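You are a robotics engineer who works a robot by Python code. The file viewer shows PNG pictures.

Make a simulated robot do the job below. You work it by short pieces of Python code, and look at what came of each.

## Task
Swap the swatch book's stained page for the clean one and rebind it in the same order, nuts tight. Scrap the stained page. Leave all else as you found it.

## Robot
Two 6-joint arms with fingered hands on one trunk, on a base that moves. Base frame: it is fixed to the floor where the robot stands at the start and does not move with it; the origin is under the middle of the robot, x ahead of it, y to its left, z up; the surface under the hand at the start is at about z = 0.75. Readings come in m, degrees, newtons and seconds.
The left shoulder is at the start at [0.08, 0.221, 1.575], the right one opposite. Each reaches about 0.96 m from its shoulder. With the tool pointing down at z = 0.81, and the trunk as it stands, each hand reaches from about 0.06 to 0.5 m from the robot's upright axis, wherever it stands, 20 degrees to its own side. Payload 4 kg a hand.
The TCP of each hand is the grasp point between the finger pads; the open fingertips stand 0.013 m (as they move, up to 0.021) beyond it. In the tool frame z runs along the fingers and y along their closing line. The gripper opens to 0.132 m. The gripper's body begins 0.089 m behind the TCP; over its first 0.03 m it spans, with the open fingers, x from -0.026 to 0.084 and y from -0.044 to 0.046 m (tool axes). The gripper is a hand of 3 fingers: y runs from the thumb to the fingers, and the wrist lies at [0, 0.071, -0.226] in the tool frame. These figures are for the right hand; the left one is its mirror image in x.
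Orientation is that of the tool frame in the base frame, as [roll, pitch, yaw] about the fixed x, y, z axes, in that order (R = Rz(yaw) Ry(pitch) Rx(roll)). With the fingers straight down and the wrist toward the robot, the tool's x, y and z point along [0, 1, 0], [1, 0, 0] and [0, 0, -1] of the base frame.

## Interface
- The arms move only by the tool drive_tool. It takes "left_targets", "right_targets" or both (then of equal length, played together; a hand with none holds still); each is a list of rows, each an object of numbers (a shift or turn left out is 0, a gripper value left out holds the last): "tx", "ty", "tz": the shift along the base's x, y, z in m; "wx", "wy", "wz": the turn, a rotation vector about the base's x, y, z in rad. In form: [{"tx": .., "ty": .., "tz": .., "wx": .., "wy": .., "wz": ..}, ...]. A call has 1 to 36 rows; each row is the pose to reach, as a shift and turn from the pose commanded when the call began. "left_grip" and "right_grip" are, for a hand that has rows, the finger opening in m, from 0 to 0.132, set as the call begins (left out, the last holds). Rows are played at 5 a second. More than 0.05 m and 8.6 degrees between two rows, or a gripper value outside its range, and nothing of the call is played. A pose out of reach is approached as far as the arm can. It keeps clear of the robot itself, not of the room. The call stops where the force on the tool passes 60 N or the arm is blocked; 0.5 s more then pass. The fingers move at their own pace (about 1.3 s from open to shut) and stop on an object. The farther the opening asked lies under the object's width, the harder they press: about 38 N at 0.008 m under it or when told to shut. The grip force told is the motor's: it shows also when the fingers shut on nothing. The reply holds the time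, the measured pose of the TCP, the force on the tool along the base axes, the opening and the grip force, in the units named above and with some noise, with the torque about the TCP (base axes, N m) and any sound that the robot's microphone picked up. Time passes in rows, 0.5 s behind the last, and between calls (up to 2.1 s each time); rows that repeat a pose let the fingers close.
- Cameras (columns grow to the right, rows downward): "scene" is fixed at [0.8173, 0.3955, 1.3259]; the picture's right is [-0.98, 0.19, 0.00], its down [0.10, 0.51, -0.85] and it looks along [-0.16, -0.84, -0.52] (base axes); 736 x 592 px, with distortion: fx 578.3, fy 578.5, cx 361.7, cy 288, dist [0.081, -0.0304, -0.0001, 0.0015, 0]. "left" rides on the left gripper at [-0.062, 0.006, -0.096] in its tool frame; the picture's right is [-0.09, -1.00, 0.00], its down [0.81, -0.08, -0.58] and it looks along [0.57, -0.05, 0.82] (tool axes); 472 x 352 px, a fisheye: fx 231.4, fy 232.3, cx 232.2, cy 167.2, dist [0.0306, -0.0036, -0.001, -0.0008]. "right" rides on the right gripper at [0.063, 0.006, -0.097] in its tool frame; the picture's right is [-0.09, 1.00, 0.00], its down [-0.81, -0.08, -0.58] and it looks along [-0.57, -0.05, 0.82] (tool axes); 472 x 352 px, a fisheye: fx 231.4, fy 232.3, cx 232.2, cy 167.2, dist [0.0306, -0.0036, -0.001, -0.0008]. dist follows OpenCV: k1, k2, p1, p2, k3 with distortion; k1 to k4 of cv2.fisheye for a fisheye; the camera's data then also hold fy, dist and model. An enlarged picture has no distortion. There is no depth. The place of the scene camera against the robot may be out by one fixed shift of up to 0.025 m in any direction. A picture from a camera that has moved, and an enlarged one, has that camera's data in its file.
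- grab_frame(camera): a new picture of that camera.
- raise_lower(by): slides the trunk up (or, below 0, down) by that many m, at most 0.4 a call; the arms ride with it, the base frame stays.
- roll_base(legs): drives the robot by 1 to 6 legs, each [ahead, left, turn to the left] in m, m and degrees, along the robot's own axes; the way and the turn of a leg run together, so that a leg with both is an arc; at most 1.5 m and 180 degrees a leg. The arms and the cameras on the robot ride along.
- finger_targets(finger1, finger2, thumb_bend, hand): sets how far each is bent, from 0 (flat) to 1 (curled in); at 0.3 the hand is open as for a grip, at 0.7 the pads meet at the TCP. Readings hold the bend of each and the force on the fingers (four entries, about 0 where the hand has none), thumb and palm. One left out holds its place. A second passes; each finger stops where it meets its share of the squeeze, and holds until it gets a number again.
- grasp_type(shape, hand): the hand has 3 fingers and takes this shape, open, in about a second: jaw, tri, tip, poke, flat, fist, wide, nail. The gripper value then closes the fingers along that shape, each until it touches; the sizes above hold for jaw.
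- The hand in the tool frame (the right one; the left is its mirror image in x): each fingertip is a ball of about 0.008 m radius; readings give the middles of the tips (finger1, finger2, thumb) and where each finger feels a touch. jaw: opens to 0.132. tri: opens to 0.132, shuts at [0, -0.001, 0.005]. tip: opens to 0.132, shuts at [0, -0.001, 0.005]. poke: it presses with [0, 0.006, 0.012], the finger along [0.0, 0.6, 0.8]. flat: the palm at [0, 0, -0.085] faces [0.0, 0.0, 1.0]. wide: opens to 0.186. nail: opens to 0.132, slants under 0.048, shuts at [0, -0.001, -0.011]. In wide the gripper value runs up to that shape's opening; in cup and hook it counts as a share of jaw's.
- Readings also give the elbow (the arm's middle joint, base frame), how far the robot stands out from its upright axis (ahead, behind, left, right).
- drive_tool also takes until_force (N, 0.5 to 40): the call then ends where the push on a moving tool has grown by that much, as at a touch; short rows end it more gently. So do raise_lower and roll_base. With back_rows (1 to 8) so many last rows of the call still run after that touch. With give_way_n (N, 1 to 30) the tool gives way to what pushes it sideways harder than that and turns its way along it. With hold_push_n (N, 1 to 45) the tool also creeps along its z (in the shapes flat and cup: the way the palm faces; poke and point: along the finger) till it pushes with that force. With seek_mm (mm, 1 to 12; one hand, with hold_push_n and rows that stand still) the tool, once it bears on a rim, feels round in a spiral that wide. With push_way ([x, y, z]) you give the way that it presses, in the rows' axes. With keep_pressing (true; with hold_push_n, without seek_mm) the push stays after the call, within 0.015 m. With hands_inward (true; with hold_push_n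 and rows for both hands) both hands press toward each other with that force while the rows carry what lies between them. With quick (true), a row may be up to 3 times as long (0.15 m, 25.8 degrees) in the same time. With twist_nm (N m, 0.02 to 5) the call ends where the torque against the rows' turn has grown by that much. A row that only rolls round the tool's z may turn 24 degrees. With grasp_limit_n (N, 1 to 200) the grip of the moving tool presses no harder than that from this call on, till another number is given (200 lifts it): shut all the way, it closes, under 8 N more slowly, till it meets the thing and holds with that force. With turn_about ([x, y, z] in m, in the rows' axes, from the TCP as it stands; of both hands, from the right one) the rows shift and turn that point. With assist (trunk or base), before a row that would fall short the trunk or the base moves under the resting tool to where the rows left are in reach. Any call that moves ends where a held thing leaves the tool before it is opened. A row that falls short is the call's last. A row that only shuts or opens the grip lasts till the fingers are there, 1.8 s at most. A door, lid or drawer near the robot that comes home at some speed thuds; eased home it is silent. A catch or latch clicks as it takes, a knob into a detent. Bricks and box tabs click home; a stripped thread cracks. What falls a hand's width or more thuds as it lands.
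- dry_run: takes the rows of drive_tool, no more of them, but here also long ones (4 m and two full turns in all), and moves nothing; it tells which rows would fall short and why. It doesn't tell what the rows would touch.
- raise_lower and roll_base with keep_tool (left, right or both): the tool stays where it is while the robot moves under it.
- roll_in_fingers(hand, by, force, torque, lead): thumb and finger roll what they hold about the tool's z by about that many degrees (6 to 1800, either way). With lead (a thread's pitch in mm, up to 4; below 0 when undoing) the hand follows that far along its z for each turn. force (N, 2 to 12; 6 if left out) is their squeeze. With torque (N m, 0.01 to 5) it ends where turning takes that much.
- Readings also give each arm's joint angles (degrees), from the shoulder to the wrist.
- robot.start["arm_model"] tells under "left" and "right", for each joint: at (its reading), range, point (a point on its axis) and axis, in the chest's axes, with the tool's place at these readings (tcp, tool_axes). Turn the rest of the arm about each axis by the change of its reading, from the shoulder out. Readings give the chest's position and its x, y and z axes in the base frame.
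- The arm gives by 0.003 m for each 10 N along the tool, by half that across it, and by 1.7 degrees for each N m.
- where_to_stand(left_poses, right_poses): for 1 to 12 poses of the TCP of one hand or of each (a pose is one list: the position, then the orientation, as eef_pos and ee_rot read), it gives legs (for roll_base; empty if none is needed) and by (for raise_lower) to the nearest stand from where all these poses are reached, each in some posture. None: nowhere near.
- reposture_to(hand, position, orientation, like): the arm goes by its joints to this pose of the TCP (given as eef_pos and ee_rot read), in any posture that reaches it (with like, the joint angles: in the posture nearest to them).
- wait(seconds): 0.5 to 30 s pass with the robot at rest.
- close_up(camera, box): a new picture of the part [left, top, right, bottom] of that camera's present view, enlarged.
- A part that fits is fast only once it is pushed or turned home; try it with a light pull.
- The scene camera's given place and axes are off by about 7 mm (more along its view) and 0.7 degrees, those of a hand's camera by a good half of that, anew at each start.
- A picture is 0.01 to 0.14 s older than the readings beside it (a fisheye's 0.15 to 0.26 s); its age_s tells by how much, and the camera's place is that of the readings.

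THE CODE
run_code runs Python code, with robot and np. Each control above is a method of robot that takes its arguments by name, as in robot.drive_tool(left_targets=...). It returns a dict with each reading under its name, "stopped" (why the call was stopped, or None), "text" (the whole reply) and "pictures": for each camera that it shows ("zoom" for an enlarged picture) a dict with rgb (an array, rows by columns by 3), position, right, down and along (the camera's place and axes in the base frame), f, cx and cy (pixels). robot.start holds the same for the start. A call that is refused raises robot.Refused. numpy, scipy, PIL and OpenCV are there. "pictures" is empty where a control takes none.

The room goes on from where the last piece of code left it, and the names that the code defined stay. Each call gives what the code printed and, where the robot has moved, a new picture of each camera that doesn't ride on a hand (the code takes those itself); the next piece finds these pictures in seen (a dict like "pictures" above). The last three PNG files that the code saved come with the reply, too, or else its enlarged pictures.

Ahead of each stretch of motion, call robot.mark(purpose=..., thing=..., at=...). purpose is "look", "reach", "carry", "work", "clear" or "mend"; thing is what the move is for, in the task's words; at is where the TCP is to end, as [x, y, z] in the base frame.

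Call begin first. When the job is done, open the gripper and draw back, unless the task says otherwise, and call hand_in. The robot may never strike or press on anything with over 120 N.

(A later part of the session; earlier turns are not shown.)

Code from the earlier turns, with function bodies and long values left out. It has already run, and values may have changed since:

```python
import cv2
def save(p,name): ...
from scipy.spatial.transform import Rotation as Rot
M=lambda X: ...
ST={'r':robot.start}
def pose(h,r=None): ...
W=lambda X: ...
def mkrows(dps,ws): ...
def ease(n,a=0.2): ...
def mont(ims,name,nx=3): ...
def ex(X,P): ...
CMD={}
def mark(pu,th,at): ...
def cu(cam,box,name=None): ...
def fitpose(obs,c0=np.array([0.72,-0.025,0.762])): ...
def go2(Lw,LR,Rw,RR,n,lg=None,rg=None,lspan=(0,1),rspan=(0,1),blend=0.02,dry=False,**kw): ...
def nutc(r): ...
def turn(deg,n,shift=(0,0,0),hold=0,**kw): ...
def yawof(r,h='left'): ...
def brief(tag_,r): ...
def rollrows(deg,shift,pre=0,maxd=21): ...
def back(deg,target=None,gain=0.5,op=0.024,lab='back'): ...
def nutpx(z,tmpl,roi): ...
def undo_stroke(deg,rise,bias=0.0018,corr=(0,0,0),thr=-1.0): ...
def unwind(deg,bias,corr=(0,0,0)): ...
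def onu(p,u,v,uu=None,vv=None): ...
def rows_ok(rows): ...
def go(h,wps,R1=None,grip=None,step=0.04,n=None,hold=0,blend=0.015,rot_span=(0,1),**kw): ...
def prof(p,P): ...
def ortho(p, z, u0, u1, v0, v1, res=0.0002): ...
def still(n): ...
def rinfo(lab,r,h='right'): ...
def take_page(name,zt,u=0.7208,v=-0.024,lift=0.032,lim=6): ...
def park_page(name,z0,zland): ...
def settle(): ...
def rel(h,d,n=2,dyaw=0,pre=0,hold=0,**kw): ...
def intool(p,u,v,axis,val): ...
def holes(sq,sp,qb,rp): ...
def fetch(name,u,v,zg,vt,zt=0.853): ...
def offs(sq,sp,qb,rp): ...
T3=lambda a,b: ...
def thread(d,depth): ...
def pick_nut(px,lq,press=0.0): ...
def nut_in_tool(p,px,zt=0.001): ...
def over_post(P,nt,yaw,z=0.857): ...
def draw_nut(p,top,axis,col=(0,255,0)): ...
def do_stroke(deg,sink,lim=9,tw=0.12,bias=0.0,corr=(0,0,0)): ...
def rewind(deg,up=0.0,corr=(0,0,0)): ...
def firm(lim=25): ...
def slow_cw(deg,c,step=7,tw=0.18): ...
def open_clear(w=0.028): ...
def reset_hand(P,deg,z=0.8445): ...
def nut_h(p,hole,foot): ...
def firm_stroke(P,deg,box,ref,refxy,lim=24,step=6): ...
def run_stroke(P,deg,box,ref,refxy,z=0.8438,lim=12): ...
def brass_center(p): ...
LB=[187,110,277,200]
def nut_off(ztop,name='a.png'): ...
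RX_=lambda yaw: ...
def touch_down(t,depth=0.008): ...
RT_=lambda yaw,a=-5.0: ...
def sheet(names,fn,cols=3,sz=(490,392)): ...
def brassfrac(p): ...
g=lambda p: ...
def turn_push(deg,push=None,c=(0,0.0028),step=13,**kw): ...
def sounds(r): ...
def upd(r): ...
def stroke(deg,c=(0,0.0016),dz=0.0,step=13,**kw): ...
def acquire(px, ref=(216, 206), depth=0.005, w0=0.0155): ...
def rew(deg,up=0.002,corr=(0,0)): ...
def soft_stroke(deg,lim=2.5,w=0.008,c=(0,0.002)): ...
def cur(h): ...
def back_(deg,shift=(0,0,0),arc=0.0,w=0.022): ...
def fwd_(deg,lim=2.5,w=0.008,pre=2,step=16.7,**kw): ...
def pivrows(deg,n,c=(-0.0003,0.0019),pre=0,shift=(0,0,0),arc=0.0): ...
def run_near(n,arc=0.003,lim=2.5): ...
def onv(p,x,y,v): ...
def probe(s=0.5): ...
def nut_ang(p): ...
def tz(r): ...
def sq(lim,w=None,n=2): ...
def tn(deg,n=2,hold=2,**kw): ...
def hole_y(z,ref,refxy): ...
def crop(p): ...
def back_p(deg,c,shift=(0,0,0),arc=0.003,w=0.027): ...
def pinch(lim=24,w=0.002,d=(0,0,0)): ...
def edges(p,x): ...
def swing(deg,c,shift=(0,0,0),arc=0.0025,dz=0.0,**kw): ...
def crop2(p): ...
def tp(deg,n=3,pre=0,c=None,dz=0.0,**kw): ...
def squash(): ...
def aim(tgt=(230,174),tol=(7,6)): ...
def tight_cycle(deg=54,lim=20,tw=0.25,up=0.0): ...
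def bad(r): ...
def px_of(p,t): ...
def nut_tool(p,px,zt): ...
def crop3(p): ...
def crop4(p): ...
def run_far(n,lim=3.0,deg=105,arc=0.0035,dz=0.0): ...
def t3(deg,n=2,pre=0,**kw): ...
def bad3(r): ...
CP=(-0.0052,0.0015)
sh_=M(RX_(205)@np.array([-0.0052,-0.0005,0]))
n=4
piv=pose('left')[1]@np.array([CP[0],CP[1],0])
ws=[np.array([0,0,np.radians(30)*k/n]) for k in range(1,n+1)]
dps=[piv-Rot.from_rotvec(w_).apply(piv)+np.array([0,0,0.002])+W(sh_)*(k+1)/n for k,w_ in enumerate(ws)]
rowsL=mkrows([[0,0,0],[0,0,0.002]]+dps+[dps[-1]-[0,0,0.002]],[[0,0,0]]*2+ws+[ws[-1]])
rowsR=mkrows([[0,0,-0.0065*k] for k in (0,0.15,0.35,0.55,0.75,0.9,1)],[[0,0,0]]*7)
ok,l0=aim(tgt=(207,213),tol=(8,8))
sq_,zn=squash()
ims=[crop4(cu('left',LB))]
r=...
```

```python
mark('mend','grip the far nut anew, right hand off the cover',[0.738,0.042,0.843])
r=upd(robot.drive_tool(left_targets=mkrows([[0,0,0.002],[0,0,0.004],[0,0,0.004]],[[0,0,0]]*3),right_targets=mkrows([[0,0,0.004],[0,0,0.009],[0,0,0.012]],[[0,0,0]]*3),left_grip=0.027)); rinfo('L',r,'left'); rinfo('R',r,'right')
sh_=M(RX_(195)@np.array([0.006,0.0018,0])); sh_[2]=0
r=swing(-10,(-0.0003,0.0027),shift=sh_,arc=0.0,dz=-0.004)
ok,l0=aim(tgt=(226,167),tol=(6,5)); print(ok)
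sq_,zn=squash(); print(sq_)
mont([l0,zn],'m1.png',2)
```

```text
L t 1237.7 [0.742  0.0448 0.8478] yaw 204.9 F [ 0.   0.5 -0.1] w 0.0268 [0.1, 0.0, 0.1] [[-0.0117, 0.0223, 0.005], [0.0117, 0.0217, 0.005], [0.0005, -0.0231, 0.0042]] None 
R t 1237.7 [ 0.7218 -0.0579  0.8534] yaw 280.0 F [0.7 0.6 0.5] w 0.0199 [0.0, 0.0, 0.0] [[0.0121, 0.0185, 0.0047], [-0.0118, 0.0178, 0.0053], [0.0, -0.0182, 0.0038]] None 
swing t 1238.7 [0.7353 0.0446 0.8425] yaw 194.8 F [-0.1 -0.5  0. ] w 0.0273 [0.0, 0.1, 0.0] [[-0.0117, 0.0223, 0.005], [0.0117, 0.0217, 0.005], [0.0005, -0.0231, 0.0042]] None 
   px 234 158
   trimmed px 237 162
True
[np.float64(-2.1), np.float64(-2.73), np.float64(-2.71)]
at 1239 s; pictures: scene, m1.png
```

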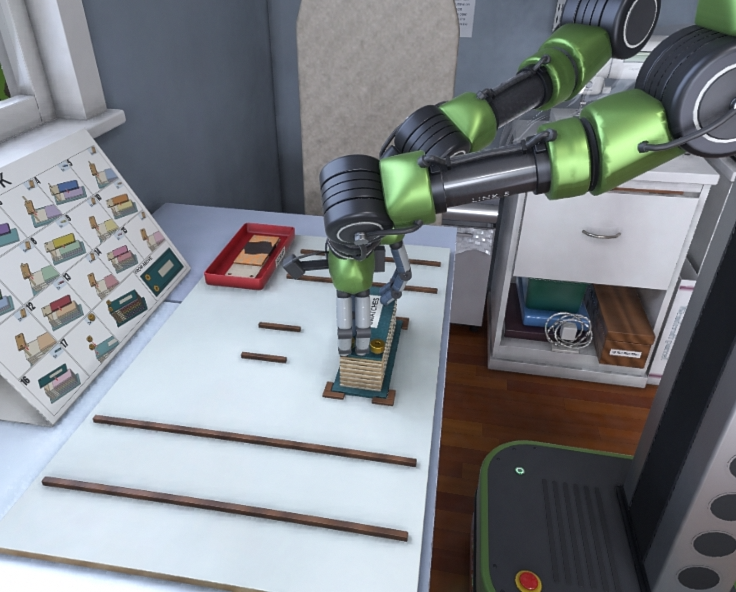

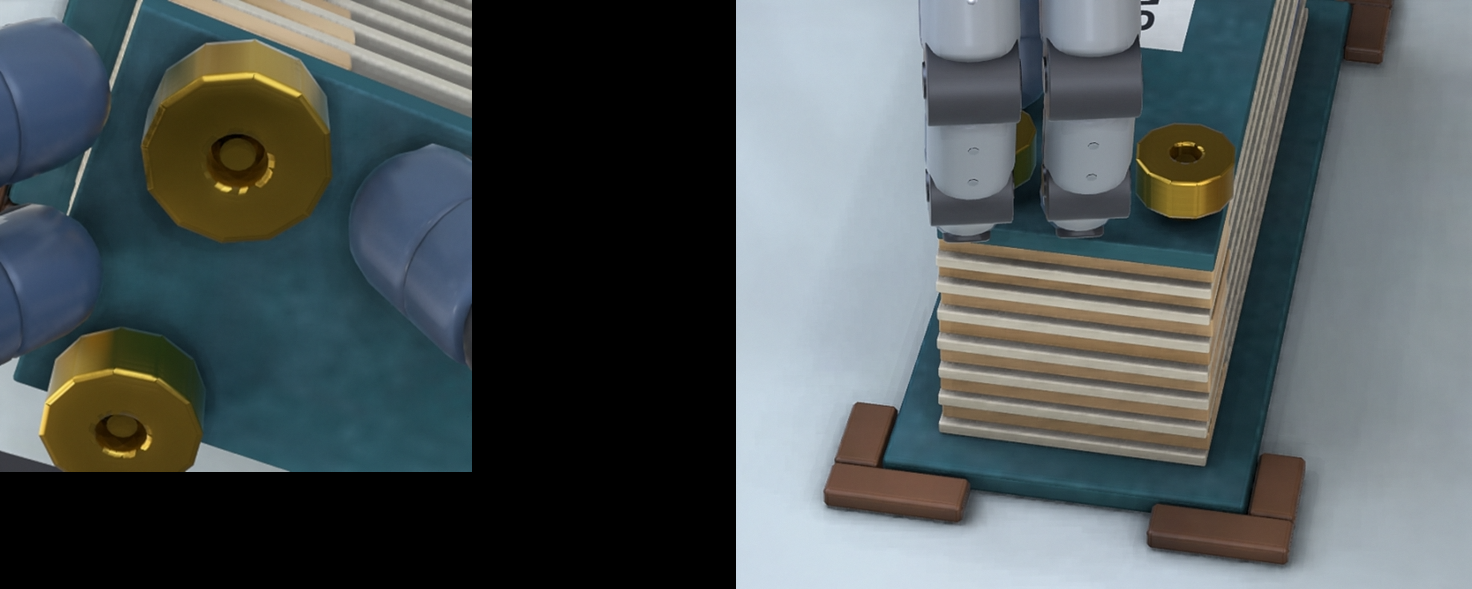

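```python
d=pose('left')[1]@np.array([-0.0009,-0.0005,0]); d[2]=0
r=upd(robot.drive_tool(left_targets=mkrows([d],[[0,0,0]]),grasp_limit_n=16))
r=upd(robot.finger_targets(hand='left',finger1=0.73,thumb_bend=0.70)); rinfo('ft',r,'left'); print(r['left_bend'],r['left_finger_force'],r['left_ft_torque'],r['left_shape']); print(r['text'][:600])
a=cu('left',LB); save(a,'m2.png')
```

```text
ft t 1241.2 [0.7408 0.0418 0.8456] yaw 194.8 F [ 4.  -4.3  1.4] w 0.0002 [1.0, 0.0, 3.8] [[-0.0124, -0.001, -0.0008], [0.0124, 0.0229, 0.0057], [0.0005, -0.007, 0.0033]] [[-0.007, 0.0052, 0.0023], None, [0.0011, -0.0037, 0.0038]] 
[0.75, 0.61, 0.71] 2.5 [0.18, 0.11, -0.04] fingers
t: 1241.2
left_eef_pos: [0.7058, -0.2289, 0.8456]
left_ee_rot: [179.0, 0.3, 173.6]
left_wrist_force: [2.2, -5.5, 1.4]
left_mean force: [1.82, -2.43, 1.85]
left_ft_torque: [0.18, 0.11, -0.04]
left_grip_width: 0.0002
left_finger_force: 2.5
left_shape: fingers
left_bend: [0.75, 0.61, 0.71]
left_finger forces: [1.0, 0.0, 0.0, 0.1, 3.8, 0.1]
left_fingertips: [[-0.0124, -0.001, -0.0008], [0.0124, 0.0229, 0.0057], [0.0005, -0.007, 0.0033]]
left_touch: [[-0.007, 0.0052, 0.0023], -, [0.0011, -0.0037, 0.0038]]
left_joint angles: [8.9, 3.2, 0.0, 74.3, 40.0, -76.0, 86.6]
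left_elbow: [0.3942, -0.0886, 1.18
at 1241 s; pictures: scene, m2.png
```

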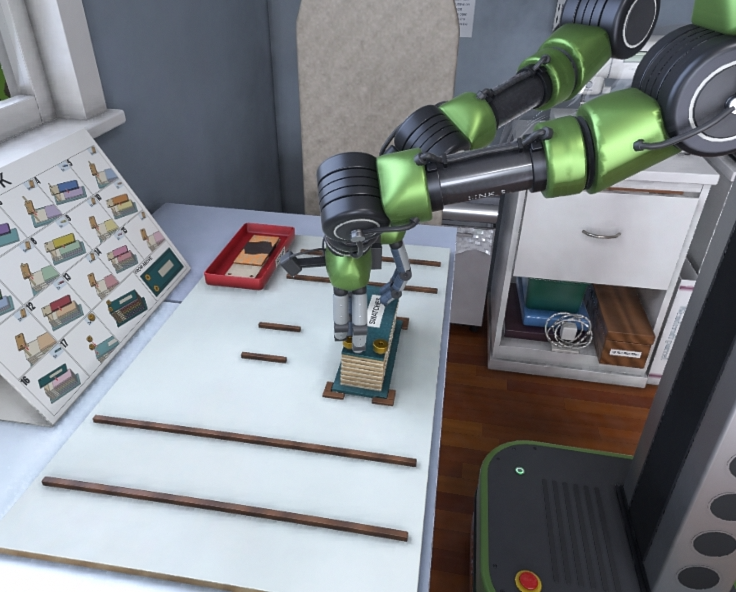

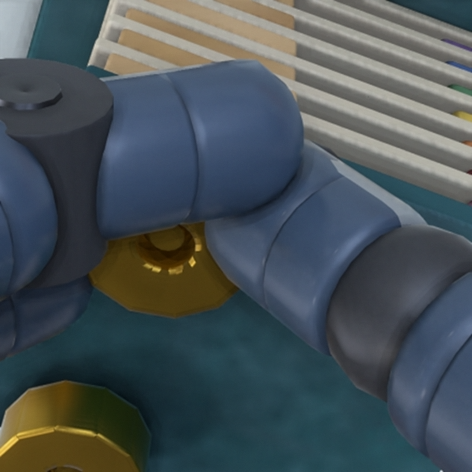

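```python
r=upd(robot.drive_tool(left_targets=mkrows([[0,0,0.002],[0,0,0.005],[0,0,0.007],[0,0,0.007]],[[0,0,0]]*4),left_grip=0.028,grasp_limit_n=6)); rinfo('L',r,'left'); print(r['left_shape'])
r=settle(); rinfo('L',r,'left')
sq_,zn=squash(); print(sq_); l0=cu('left',LB); print(brass_center(l0))
mont([l0,zn],'m3.png',2)
```

```text
L t 1244.8 [0.7363 0.0443 0.8506] yaw 194.8 F [-0.1 -0.4  0. ] w 0.0274 [0.0, 0.0, 0.0] [[-0.0116, 0.0238, 0.0059], [0.0125, 0.023, 0.0044], [0.0002, -0.0229, 0.0043]] None 
tip
L t 1245.3 [0.7361 0.0443 0.8507] yaw 194.7 F [-0.5 -0.1 -0.7] w 0.0272 [0.0, 0.0, 0.1] [[-0.0121, 0.023, 0.0055], [0.0125, 0.023, 0.0044], [0.0002, -0.0229, 0.0043]] None 
[np.float64(-2.0), np.float64(-2.27), np.float64(-2.64)]
(np.float64(222.5), np.float64(153.178), np.int32(179))
at 1245 s; pictures: scene, m3.png
```

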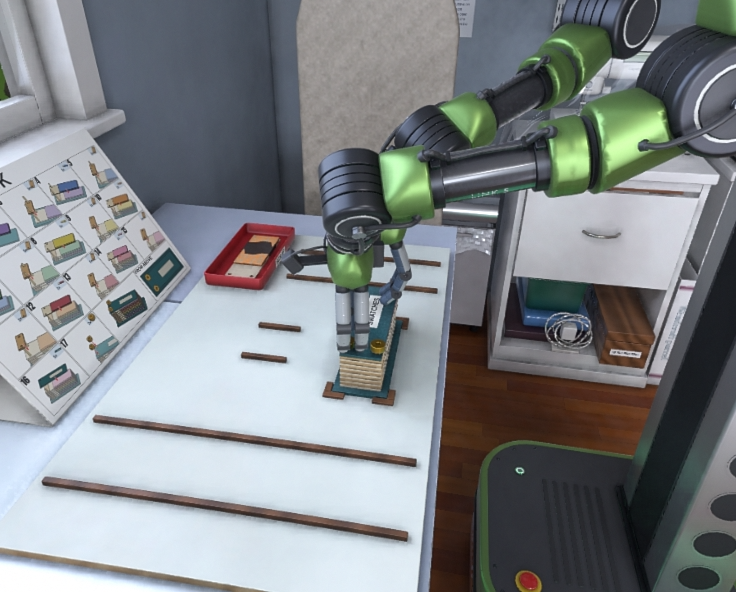

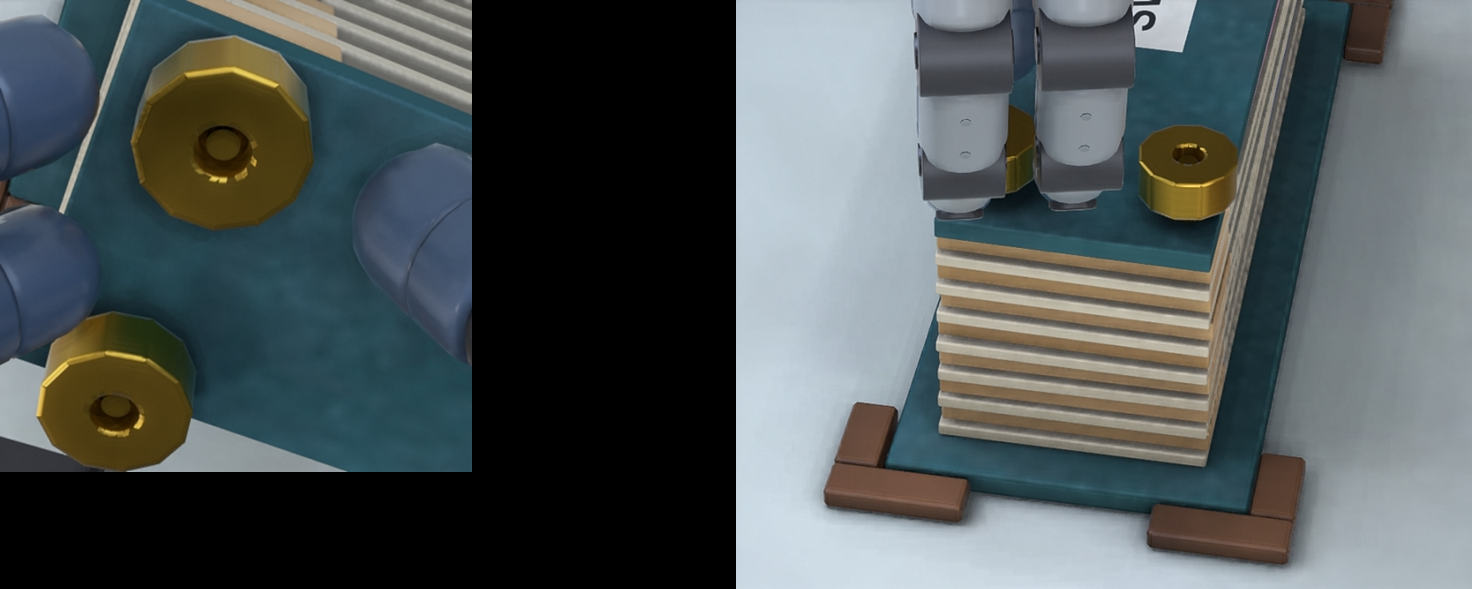

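```python
mark('mend','grip the far nut with three fingers',[0.7412,0.0455,0.8428])
sh_=M(RX_(135)@np.array([-0.003,-0.0017,0])); sh_[2]=0
r=swing(-60,(-0.0033,0.0005),shift=sh_,arc=0.0,dz=-0.0072,left_grip=0.023)
ok,l0=aim(tgt=(207,213),tol=(7,7)); print(ok); rinfo('L',ST['r'],'left')
ims=[l0]
if ok and abs(ST['r']['left_wrist_force'][2])<3:
    r=sq(3,w=0.008,n=2); ims.append(cu('left',LB))
mont(ims,'m1.png',2)
```

```text
swing t 1247.6 [0.7389 0.0446 0.8427] yaw 134.7 F [0.5 0.2 0. ] w 0.0238 [0.0, 0.0, 0.0] [[-0.0118, 0.0187, 0.004], [0.0118, 0.0183, 0.0058], [0.0, -0.0205, 0.004]] None 
   px 200 191
   trimmed px 209 204
True
L t 1248.4 [0.7407 0.0434 0.8441] yaw 134.7 F [0.8 0.2 0. ] w 0.0238 [0.0, 0.0, 0.0] [[-0.0118, 0.0187, 0.004], [0.0118, 0.0183, 0.0058], [0.0, -0.0205, 0.004]] None 
lim 3.0 t 1249.7 [0.7411 0.0435 0.8444] yaw 134.7 F [-1.5  1.   0.2] w 0.0127 [0.0, 2.2, 2.7] [[-0.0121, 0.0132, 0.0056], [0.0119, 0.0163, 0.0051], [-0.0006, -0.015, 0.0033]] [None, [0.0076, 0.0108, 0.0057], [0.0006, -0.0084, 0.0035]] 
    rad 17.4 [1.5 2.3] motor 3.1 T [-0.04, 0.02, -0.02]
at 1250 s; pictures: scene, m1.png
```

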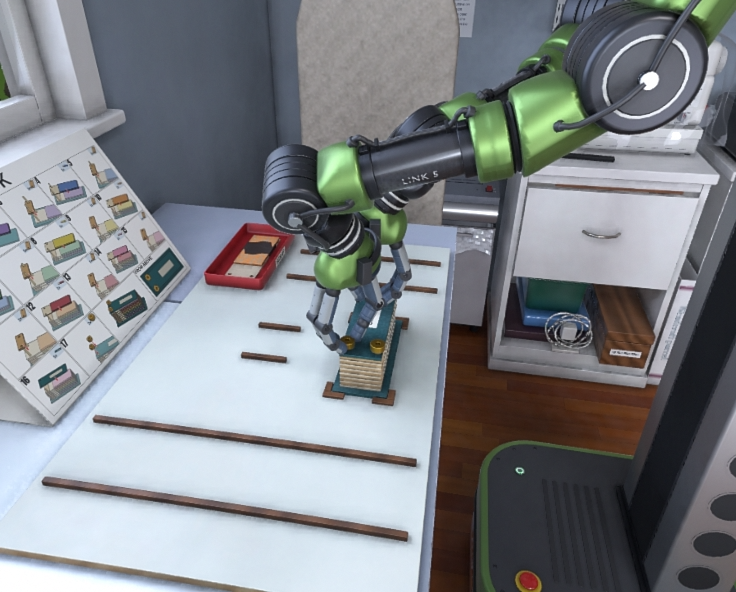

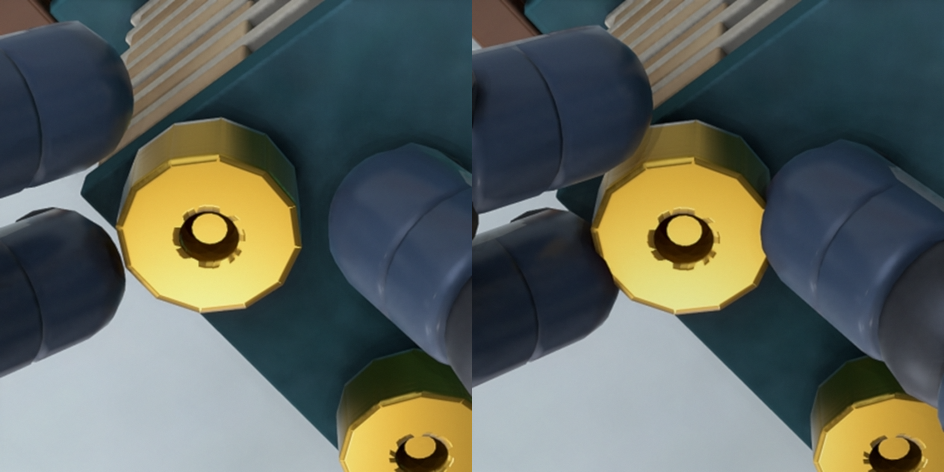

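```python
d=pose('left')[1]@np.array([0.0024,0.0,0]); d[2]=-0.0008
r=upd(robot.drive_tool(left_targets=mkrows([d*0.5,d,d],[[0,0,0]]*3))); rinfo('trim',r,'left'); print(nutc(r)); ims=[crop4(cu('left',LB))]
for lim,w in ((10,0.004),(20,None)):
    if bad3(r) or nutc(r)[1]<0.015: break
    r=sq(lim,w=w,n=2); ims.append(crop4(cu('left',LB)))
mont(ims,'m2.png',3)
```

```text
trim t 1250.8 [0.7403 0.0448 0.8437] yaw 134.8 F [ 0.2 -0.2  0.2] w 0.0114 [0.7, 0.6, 1.1] [[-0.0123, 0.0116, 0.0056], [0.0118, 0.0119, 0.005], [-0.0004, -0.0124, 0.0027]] [[-0.0072, 0.008, 0.0033], [0.0083, 0.0089, 0.0053], [0.0006, -0.008, 0.0038]] 
(array([-0.0001,  0.0027]), np.float64(0.015082853069199015))
lim 10.0 t 1251.5 [0.7402 0.0449 0.8436] yaw 134.8 F [-0.4 -0.1 -0.2] w 0.0108 [2.1, 1.9, 4.1] [[-0.0128, 0.0125, 0.0042], [0.0115, 0.0114, 0.0038], [-0.0003, -0.0125, 0.0032]] [[-0.0079, 0.0068, 0.0045], [0.0082, 0.0081, 0.0037], [-0.0003, -0.0083, 0.0021]] 
    rad 15.3 [-1.1  2.7] motor 6.8 T [-0.01, -0.01, -0.01]
lim 20.0 t 1252.0 [0.7401 0.0448 0.8434] yaw 134.8 F [-0.1 -1.7 -0.2] w 0.0103 [5.3, 4.6, 10.2] [[-0.0115, 0.011, 0.0041], [0.0119, 0.0099, 0.004], [-0.0007, -0.0108, 0.0033]] [[-0.0081, 0.0079, 0.0039], [0.0093, 0.0077, 0.0035], [0.0008, -0.0064, 0.0031]] 
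    rad 13.9 [-0.1  3. ] motor 14.1 T [-0.01, -0.02, 0.01]
at 1252 s; pictures: scene, m2.png
```

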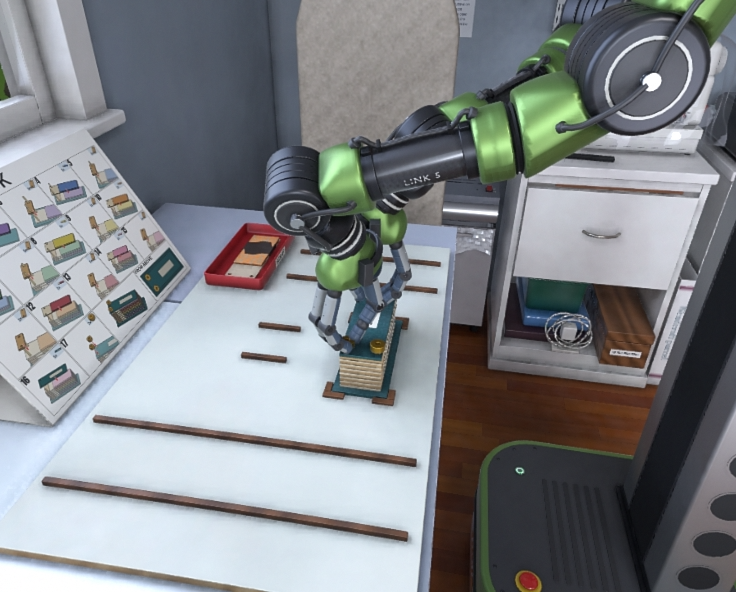

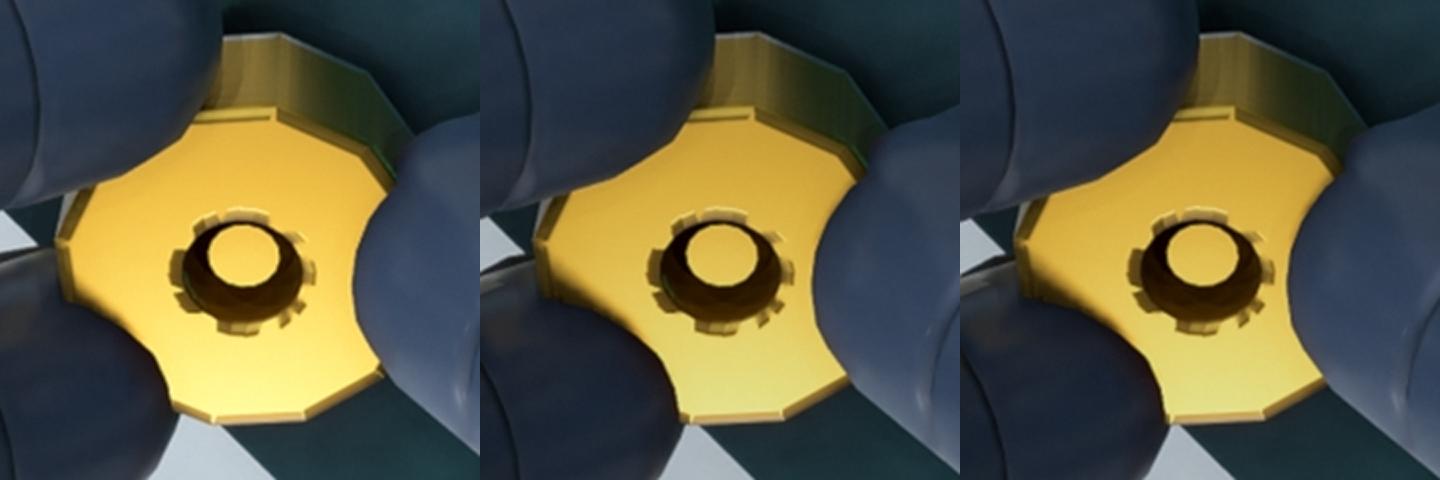

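```python
CP=(-0.0001,0.0028)
ims=[crop4(cu('left',LB))]
r=t3(24,n=3,dz=-0.0005,twist_nm=0.27); ims.append(crop4(cu('left',LB)))
ims.append(cu('scene',[315,320,415,410])['rgb'][50:530,130:610])
mont(ims,'m3.png',3)
```

```text
turn t 1253.1 [0.7395 0.0451 0.8417] yaw 111.0 F [-1.9 -2.6  0. ] w 0.01 [8.2, 13.4, 17.7] [[-0.0115, 0.011, 0.0041], [0.0122, 0.0092, 0.0047], [0.0003, -0.0103, 0.0024]] [[-0.0066, 0.0078, 0.0044], [0.0097, 0.0082, 0.0045], [0.0007, -0.0065, 0.002]] 
    motor 20.1 T nut [-0.   -0.03  0.14]
    rad 13.7 [-0.2  3.4]
at 1253 s; pictures: scene, m3.png
```

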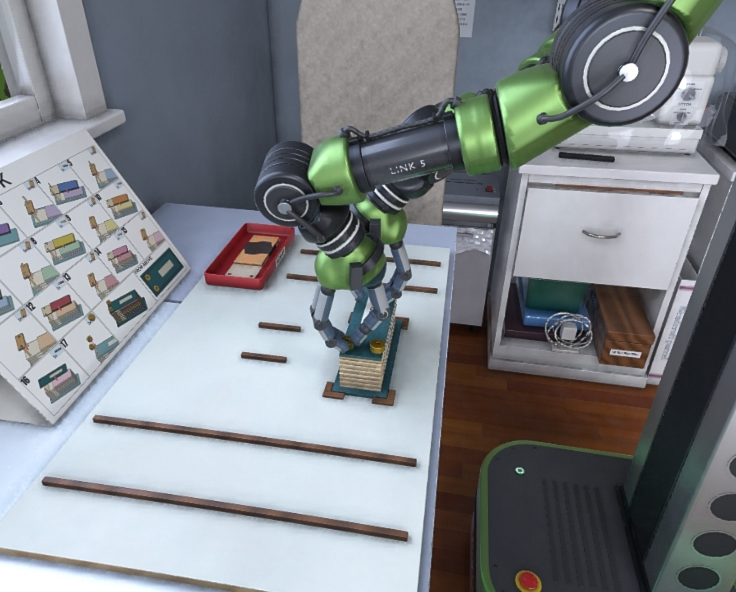

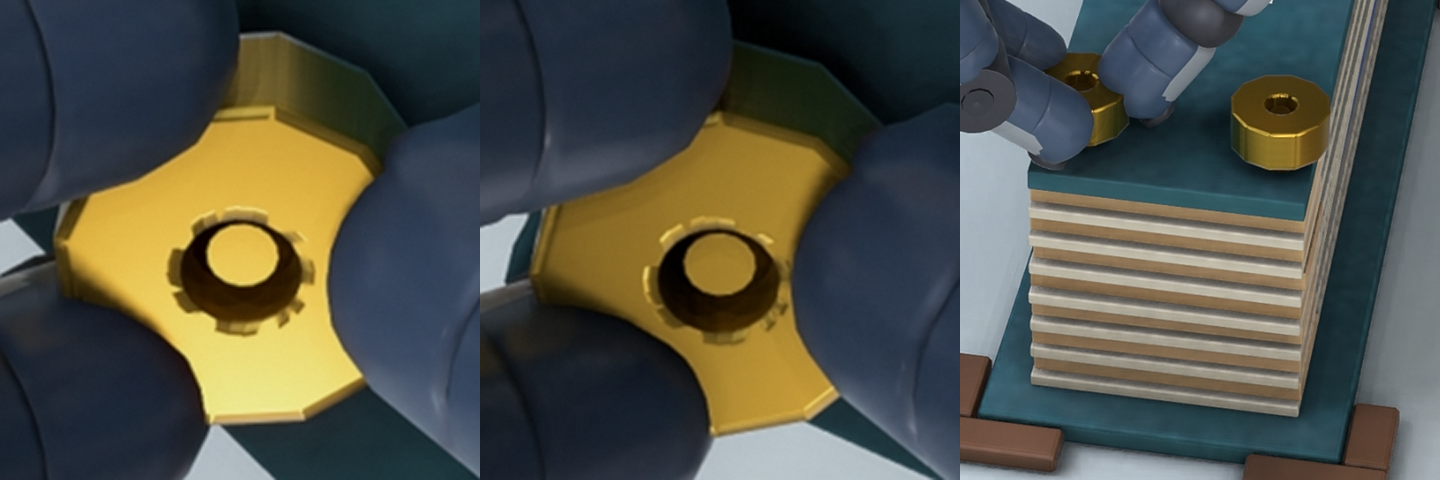

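```python
ims=[crop4(cu('left',LB))]
r=t3(15,n=2,pre=1,twist_nm=0.18,grasp_limit_n=27); ims.append(crop4(cu('left',LB)))
ims.append(cu('scene',[315,320,415,410])['rgb'][50:530,130:610])
mont(ims,'m1.png',3)
```

```text
turn t 1254.4 [0.739  0.0451 0.8413] yaw 99.7 F [-0.8 -2.4 -0.2] w 0.0099 [19.6, 24.4, 23.6] [[-0.0122, 0.0076, 0.0031], [0.0125, 0.0096, 0.0037], [0.0003, -0.0103, 0.0024]] [[-0.0064, 0.0081, 0.003], [0.01, 0.0087, 0.0043], [0.0006, -0.0075, 0.0018]] stopped in row 3 (left hand): the torque grew by the amount asked; the commanded pose is now the measured one
    motor 27.1 T nut [-0.13 -0.01  0.08]
    rad 13.5 [0.6 3.2]
at 1254 s; pictures: scene, m1.png
```

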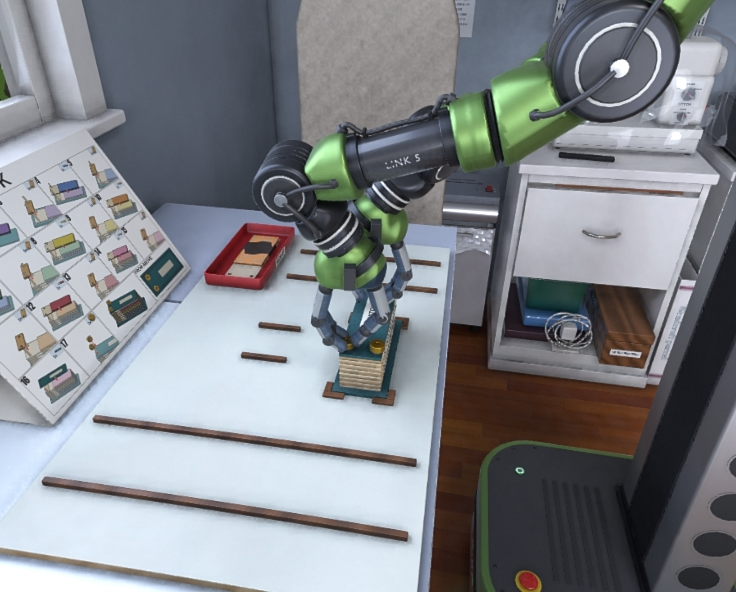

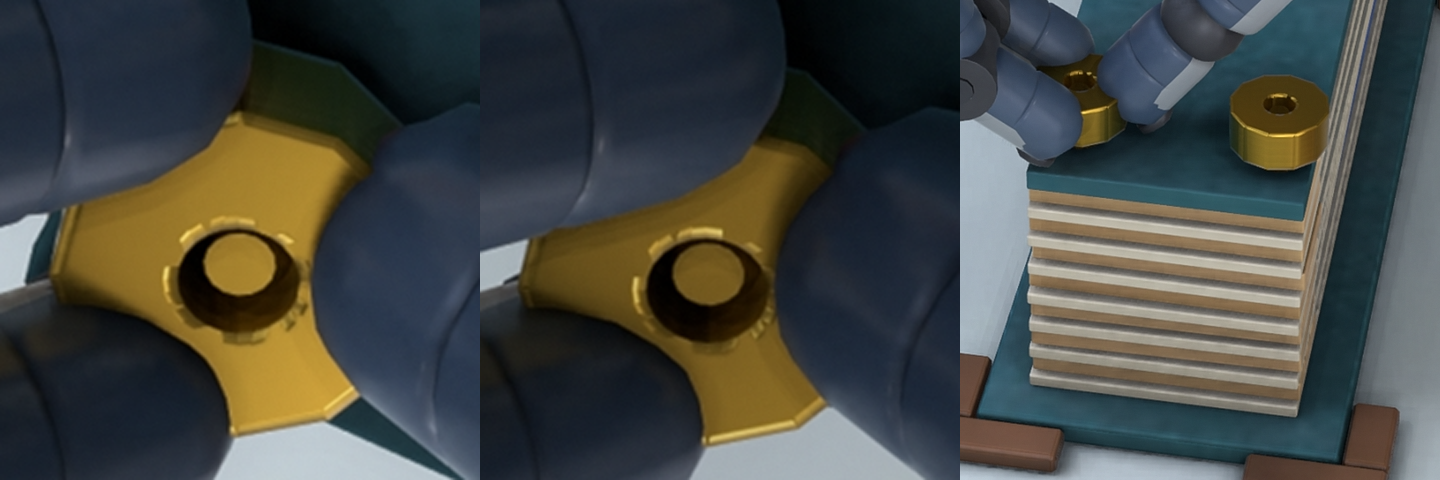

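```python
CP=(0.0003,0.003)
ims=[crop4(cu('left',LB))]
for k in range(2):
    r=t3(6,n=2); ims.append(crop4(cu('left',LB)))
    if r['Tn']>0.23 or r['stopped'] or np.linalg.norm(r['left_wrist_force'])>7 or nutc(r)[1]<0.0125: break
mont(ims,'m2.png',3)
```

```text
turn t 1255.2 [0.7388 0.0458 0.8415] yaw 94.5 F [ 0.  -1.4 -0.2] w 0.0099 [18.2, 25.6, 24.5] [[-0.0122, 0.0076, 0.0031], [0.0125, 0.0096, 0.0037], [0.0003, -0.0103, 0.0024]] [[-0.0072, 0.0067, 0.0034], [0.0106, 0.0092, 0.0042], [0.0011, -0.0074, 0.0023]] 
    motor 26.8 T nut [-0.27  0.16  0.22]
    rad 13.5 [0.6 3.2]
turn t 1256.0 [0.7385 0.0461 0.8414] yaw 88.3 F [-1.5 -0.2 -0.4] w 0.0105 [18.1, 27.0, 24.5] [[-0.0122, 0.0076, 0.0031], [0.0125, 0.0096, 0.0037], [-0.0006, -0.0087, 0.0023]] [[-0.0071, 0.0066, 0.0026], [0.0102, 0.009, 0.0048], [0.0017, -0.0069, 0.0021]] 
    motor 27.3 T nut [-0.15 -0.02  0.13]
    rad 13.1 [0.5 4.4]
at 1256 s; pictures: scene, m2.png
```

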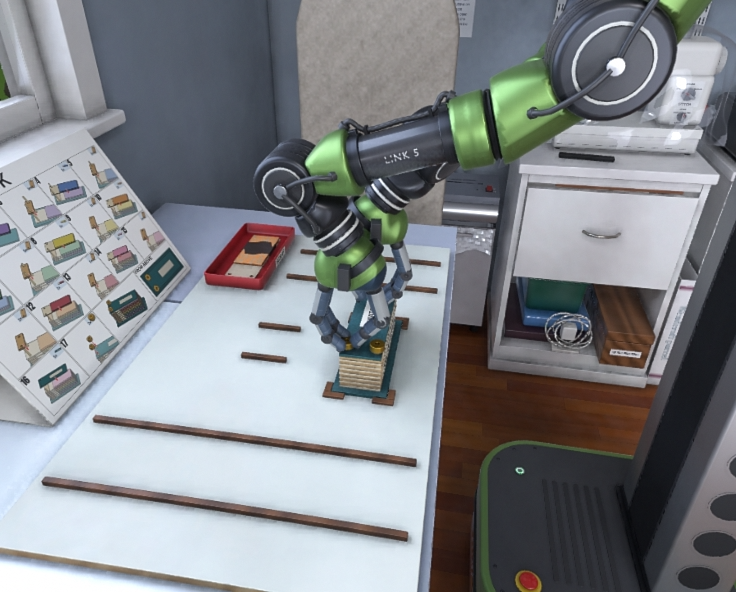

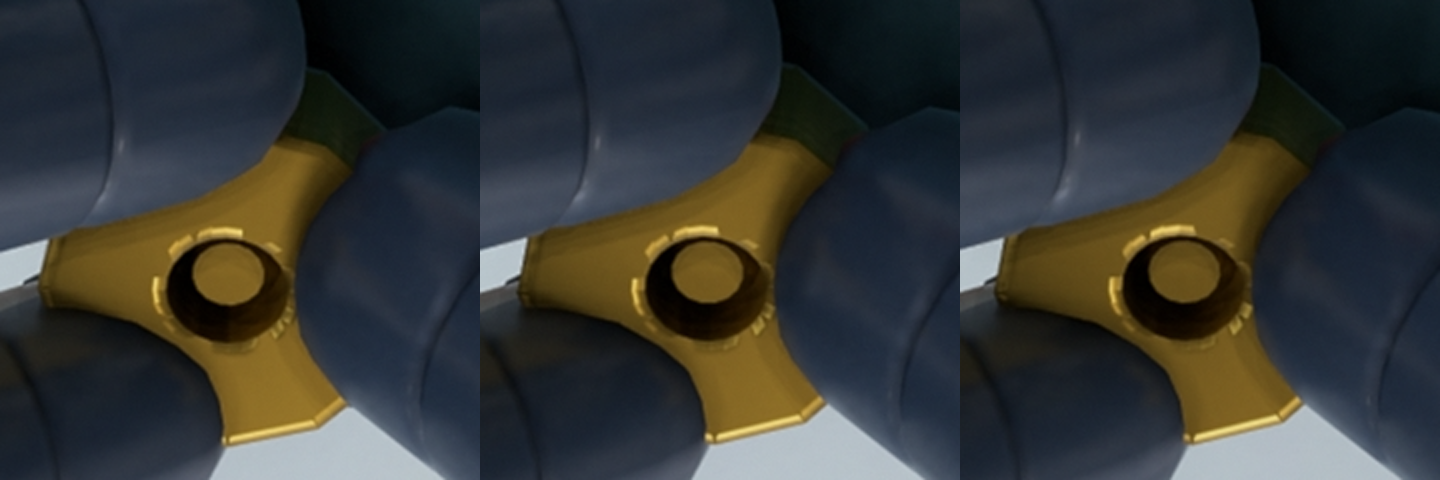

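```python
T_=[]
for k in range(4):
    r=settle(); T_.append(r['left_ft_torque']); print(r['t'],r['left_ft_torque'],r['left_wrist_force'],[r['left_finger forces'][i] for i in (0,1,4)])
print(np.mean(T_,0)); print(squash()[0])
print(r['text'])
```

```text
1256.5 [-0.16, -0.02, 0.15] [-2.2, -0.9, -0.8] [18.1, 27.0, 24.5]
1257.0 [-0.18, 0.01, 0.17] [-1.3, -0.6, 0.0] [18.2, 27.3, 24.5]
1257.5 [-0.23, 0.02, 0.16] [-2.0, -0.2, -0.7] [18.3, 27.0, 24.3]
1258.0 [-0.21, 0.0, 0.15] [0.2, -0.4, -0.7] [18.3, 27.3, 24.3]
[-0.195   0.0025  0.1575]
[np.float64(-2.23), np.float64(-2.22), np.float64(-2.26)]
t: 1258.0
left_eef_pos: [0.7051, -0.2241, 0.8414]
left_ee_rot: [179.1, 0.7, 66.8]
left_wrist_force: [0.2, -0.4, -0.7]
left_mean force: [-1.16, -0.33, 0.35]
left_ft_torque: [-0.21, 0.0, 0.15]
left_grip_width: 0.0105
left_finger_force: 27.4
left_shape: tip
left_bend: [0.71, 0.7, 0.67]
left_finger forces: [18.3, 27.3, 0.1, 0.0, 24.3, 0.1]
left_fingertips: [[-0.0122, 0.0076, 0.0031], [0.0125, 0.0096, 0.0037], [-0.0006, -0.0087, 0.0023]]
left_touch: [[-0.0069, 0.0069, 0.0035], [0.0101, 0.0087, 0.0041], [0.0005, -0.0073, 0.0022]]
left_joint angles: [-0.1, 17.5, 0.0, 54.5, -0.5, -110.9, -1.9]
left_elbow: [0.4729, -0.1328, 1.212]
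right_eef_pos: [0.65, -0.3168, 0.8523]
right_ee_rot: [-179.8, 0.3, -101.2]
right_wrist_force: [-0.9, -1.5, -1.4]
right_mean force: [-0.04, -1.68, -0.51]
right_ft_torque: [0.14, -0.07, -0.04]
right_grip_width: 0.0199
right_finger_force: 0.0
right_shape: jaw
right_bend: [0.64, 0.64, 0.65]
right_finger forces: [0.0, 0.0, 0.0, 0.0, 0.1, 0.0]
right_fingertips: [[0.0121, 0.0185, 0.0047], [-0.0118, 0.0178, 0.0053], [0.0, -0.0182, 0.0038]]
right_joint angles: [-46.1, 13.6, 0.0, 61.8, -31.8, -45.5, -127.5]
right_elbow: [0.2864, -0.4388, 1.2044]
trunk travel left (down, up): [-0.81, 0.03]
robot x, y, heading: [0.1825, -0.2535, -21.4]
stands out: [0.6, 0.29, 0.293, 0.321]
chest position: [0.1829, -0.2533, 1.5577]
chest axes: [[0.93, -0.3676, -0.0023], [0.3676, 0.93, -0.0004], [0.0023, -0.0004, 1.0]]
at 1258 s; pictures: scene, 1685_zoom.png
```

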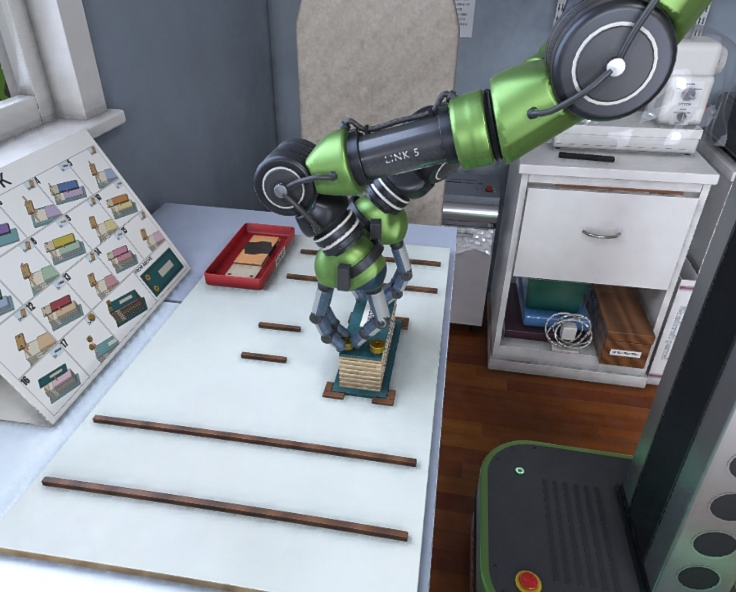

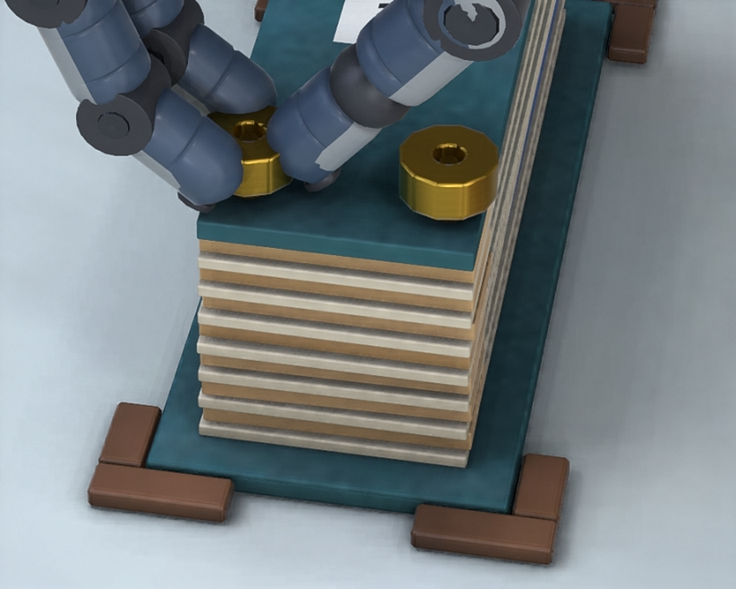

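```python
mark('clear','right hand away from the book',[0.70,-0.16,0.93])
c=(0.0,0.003); deg=77; n=10
piv=pose('left')[1]@np.array([c[0],c[1],0]); ws=[np.array([0,0,np.radians(deg)*k/n]) for k in range(1,n+1)]
dps=[piv-Rot.from_rotvec(w_).apply(piv)+np.array([0,0,0.004]) for w_ in ws]
rowsL=mkrows([[0,0,0],[0,0,0.004]]+dps+[dps[-1]-[0,0,0.003]],[[0,0,0]]*2+ws+[ws[-1]])
s=ease(len(rowsL),0.3); DR=W([-0.02,-0.10,0.08])
rowsR=mkrows([DR*k for k in s],[[0,0,0]]*len(s))
print(robot.dry_run(left_targets=rowsL,right_targets=rowsR)['text'][:300])
r=upd(robot.drive_tool(left_targets=rowsL,right_targets=rowsR,left_grip=0.021)); CMD.clear(); rinfo('L',r,'left'); rinfo('R',r,'right'); print(r['left_ft_torque'],r['right_ft_torque'])
l0=cu('left',LB); sq_,zn=squash(); print(sq_)
mont([l0,zn],'m3.png',2)
```

```text
every row is in reach
left fingertips at the last pose, as now bent (base frame): [[0.72, -0.228, 0.84], [0.702, -0.212, 0.839], [0.701, -0.235, 0.841]]
right fingertips at the last pose, as now bent (base frame): [[0.577, -0.41, 0.928], [0.582, -0.386, 0.928], [0.615, -0.405, 0.929]]
L t 1261.1 [0.7406 0.0426 0.8432] yaw 164.9 F [ 0.6 -1.   0.7] w 0.0219 [0.1, 0.1, 0.1] [[-0.0126, 0.0179, 0.0051], [0.0124, 0.0189, 0.0043], [-0.0002, -0.02, 0.0045]] None 
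R t 1261.1 [ 0.7022 -0.157   0.9328] yaw 279.9 F [ 0.5 -0.8  0.3] w 0.0199 [0.0, 0.0, 0.0] [[0.0121, 0.0185, 0.0047], [-0.0118, 0.0178, 0.0053], [0.0, -0.0182, 0.0038]] None 
[0.0, -0.01, 0.01] [0.0, 0.0, 0.0]
[np.float64(-1.99), np.float64(-2.0), np.float64(-2.05)]
at 1261 s; pictures: scene, m3.png
```

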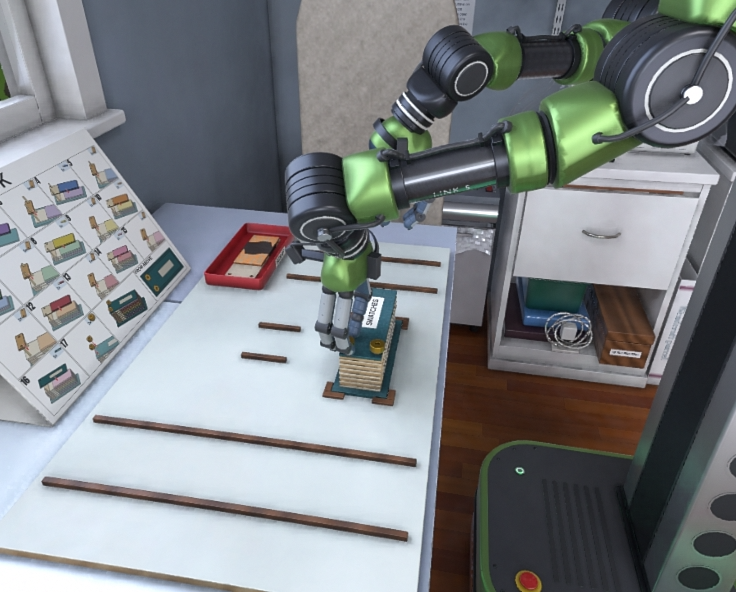

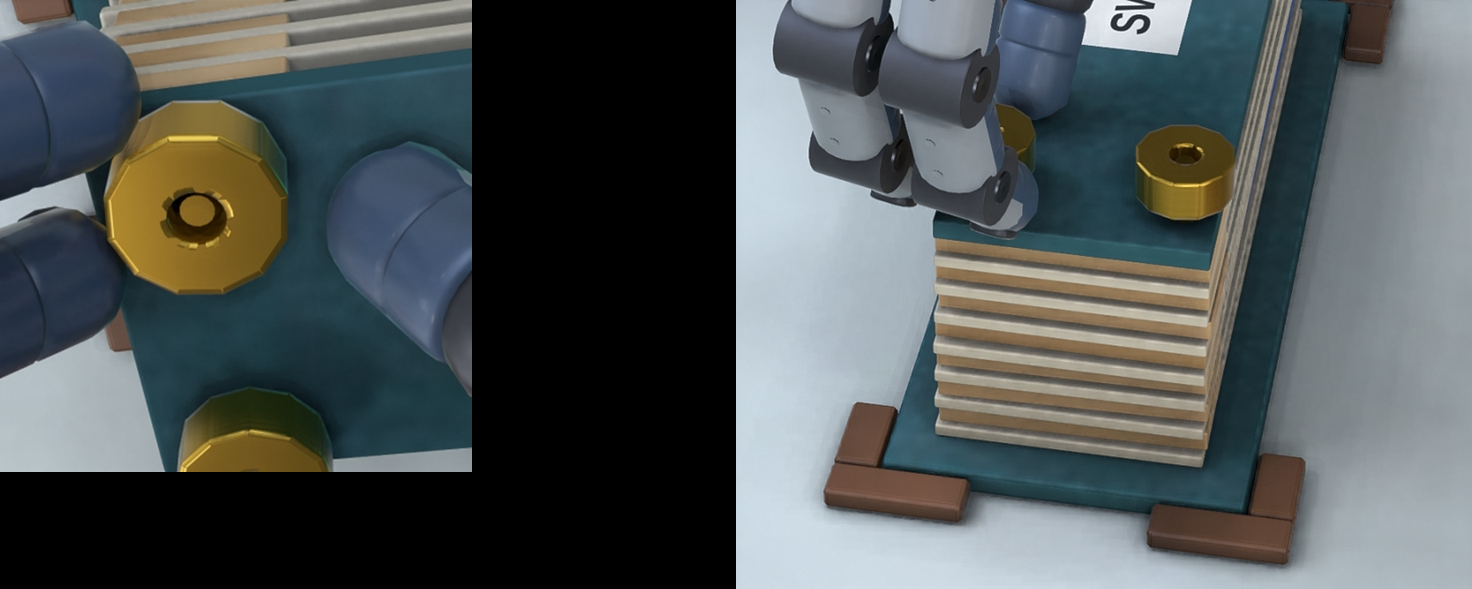

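```python
def brass_center(p):
    im=p['rgb'].astype(float); R_,G_,B_=im[...,0],im[...,1],im[...,2]
    m=((G_-B_>0.22*R_)&(R_>30)&(R_>G_)).astype(np.uint8); m=cv2.morphologyEx(m,cv2.MORPH_CLOSE,np.ones((7,7),np.uint8)); m=cv2.morphologyEx(m,cv2.MORPH_OPEN,np.ones((15,15),np.uint8))
    n,lab,stt,cen=cv2.connectedComponentsWithStats(m)
    k=min([i for i in range(1,n) if stt[i,4]>6000],key=lambda i:np.hypot(*(cen[i]-(215,205))))
    x,y,w,h,_=stt[k]; return x+w/2,y+h-0.418*w,w
print(brass_center(l0))
mark('work','tighten the far nut',[0.7395,0.0455,0.842])
d=pose('left')[1]@np.array([-0.0003,0.0011,0]); d[2]=-0.0007
r=upd(robot.drive_tool(left_targets=mkrows([d,d,d],[[0,0,0]]*3),left_grip=0.008,grasp_limit_n=3)); rinfo('grip',r,'left'); print(nutc(r)); ims=[]
def bad3(r): return r['stopped'] or np.linalg.norm(r['left_wrist_force'])>7 or nutc(r)[1]<0.0126
for lim,w in ((10,0.004),(20,None)):
    if bad3(r): break
    r=sq(lim,w=w,n=2)
ims.append(crop4(cu('left',LB))); CP=(-0.0001,0.0028)
for lim in (22,27,27):
    if bad3(r): break
    r=t3(24,n=3,grasp_limit_n=lim); ims.append(crop4(cu('left',LB)))
    if r['Tn']>0.27: break
mont(ims,'m1.png',2)
```

```text
(np.float64(195.5), np.float64(217.506), np.int32(183))
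grip t 1262.3 [0.7415 0.0437 0.843 ] yaw 164.8 F [0.7 0.4 0.4] w 0.0116 [0.0, 0.0, 0.0] [[-0.0119, 0.0114, 0.0045], [0.0112, 0.0128, 0.0047], [0.0005, -0.0135, 0.0039]] None 
(array([0.0003, 0.0019]), np.float64(0.01542322081937739))
lim 10.0 t 1263.1 [0.7413 0.0433 0.8427] yaw 164.7 F [ 0.1 -1.4  0.9] w 0.0063 [3.3, 3.3, 8.0] [[-0.0121, 0.0101, 0.0051], [0.0122, 0.0103, 0.0048], [0.0001, -0.0103, 0.0028]] [[-0.0087, 0.0064, 0.0046], [0.0096, 0.0087, 0.0053], [0.0003, -0.0075, 0.0035]] 
    rad 13.9 [0.1 3.6] motor 10.5 T [0.0, 0.01, 0.0]
lim 20.0 t 1263.6 [0.7413 0.0433 0.8427] yaw 164.7 F [-0.7 -1.2 -0.4] w 0.0064 [3.4, 4.0, 9.0] [[-0.0121, 0.0101, 0.0051], [0.0118, 0.0095, 0.0039], [0.0001, -0.0103, 0.0028]] [[-0.0089, 0.0073, 0.004], [0.0097, 0.0085, 0.0043], [-0.0002, -0.0074, 0.0031]] 
    rad 13.6 [-0.3  3.3] motor 11.2 T [-0.01, 0.02, -0.01]
turn t 1264.8 [0.7395 0.0442 0.841 ] yaw 140.7 F [-1.4 -3.4  0.1] w 0.0061 [4.5, 4.9, 6.7] [[-0.0125, 0.0078, 0.0037], [0.0122, 0.0076, 0.0031], [0.0001, -0.0103, 0.0028]] [[-0.0084, 0.0068, 0.0044], [0.0087, 0.0069, 0.0043], [0.0012, -0.0061, 0.0032]] 
    motor 8.1 T nut [-0.03  0.01  0.02]
    rad 13.2 [-0.2  2.9]
turn t 1266.0 [0.74   0.0459 0.8416] yaw 116.7 F [-1.1 -1.2  1.7] w 0.0054 [1.3, 1.7, 2.9] [[-0.0121, 0.0086, 0.0046], [0.0118, 0.0087, 0.0049], [0.0002, -0.0113, 0.004]] [[-0.0079, 0.008, 0.0045], [0.009, 0.0087, 0.0046], [0.0009, -0.0068, 0.0044]] 
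    motor 6.9 T nut [-0.02  0.02  0.  ]
    rad 13.6 [-0.1  2.3]
turn t 1267.2 [0.7384 0.0458 0.8427] yaw 93.1 F [-2.   0.9  0.6] w 0.0038 [2.6, 3.4, 5.5] [[-0.0121, 0.0086, 0.0046], [0.0123, 0.0078, 0.0048], [0.0004, -0.0103, 0.0045]] [[-0.0093, 0.007, 0.0047], [0.0079, 0.0082, 0.0044], [-0.0017, -0.0069, 0.004]] 
    motor 4.2 T nut [0.02 0.   0.01]
    rad 13.3 [-0.1  3. ]
at 1267 s; pictures: scene, m1.png
```

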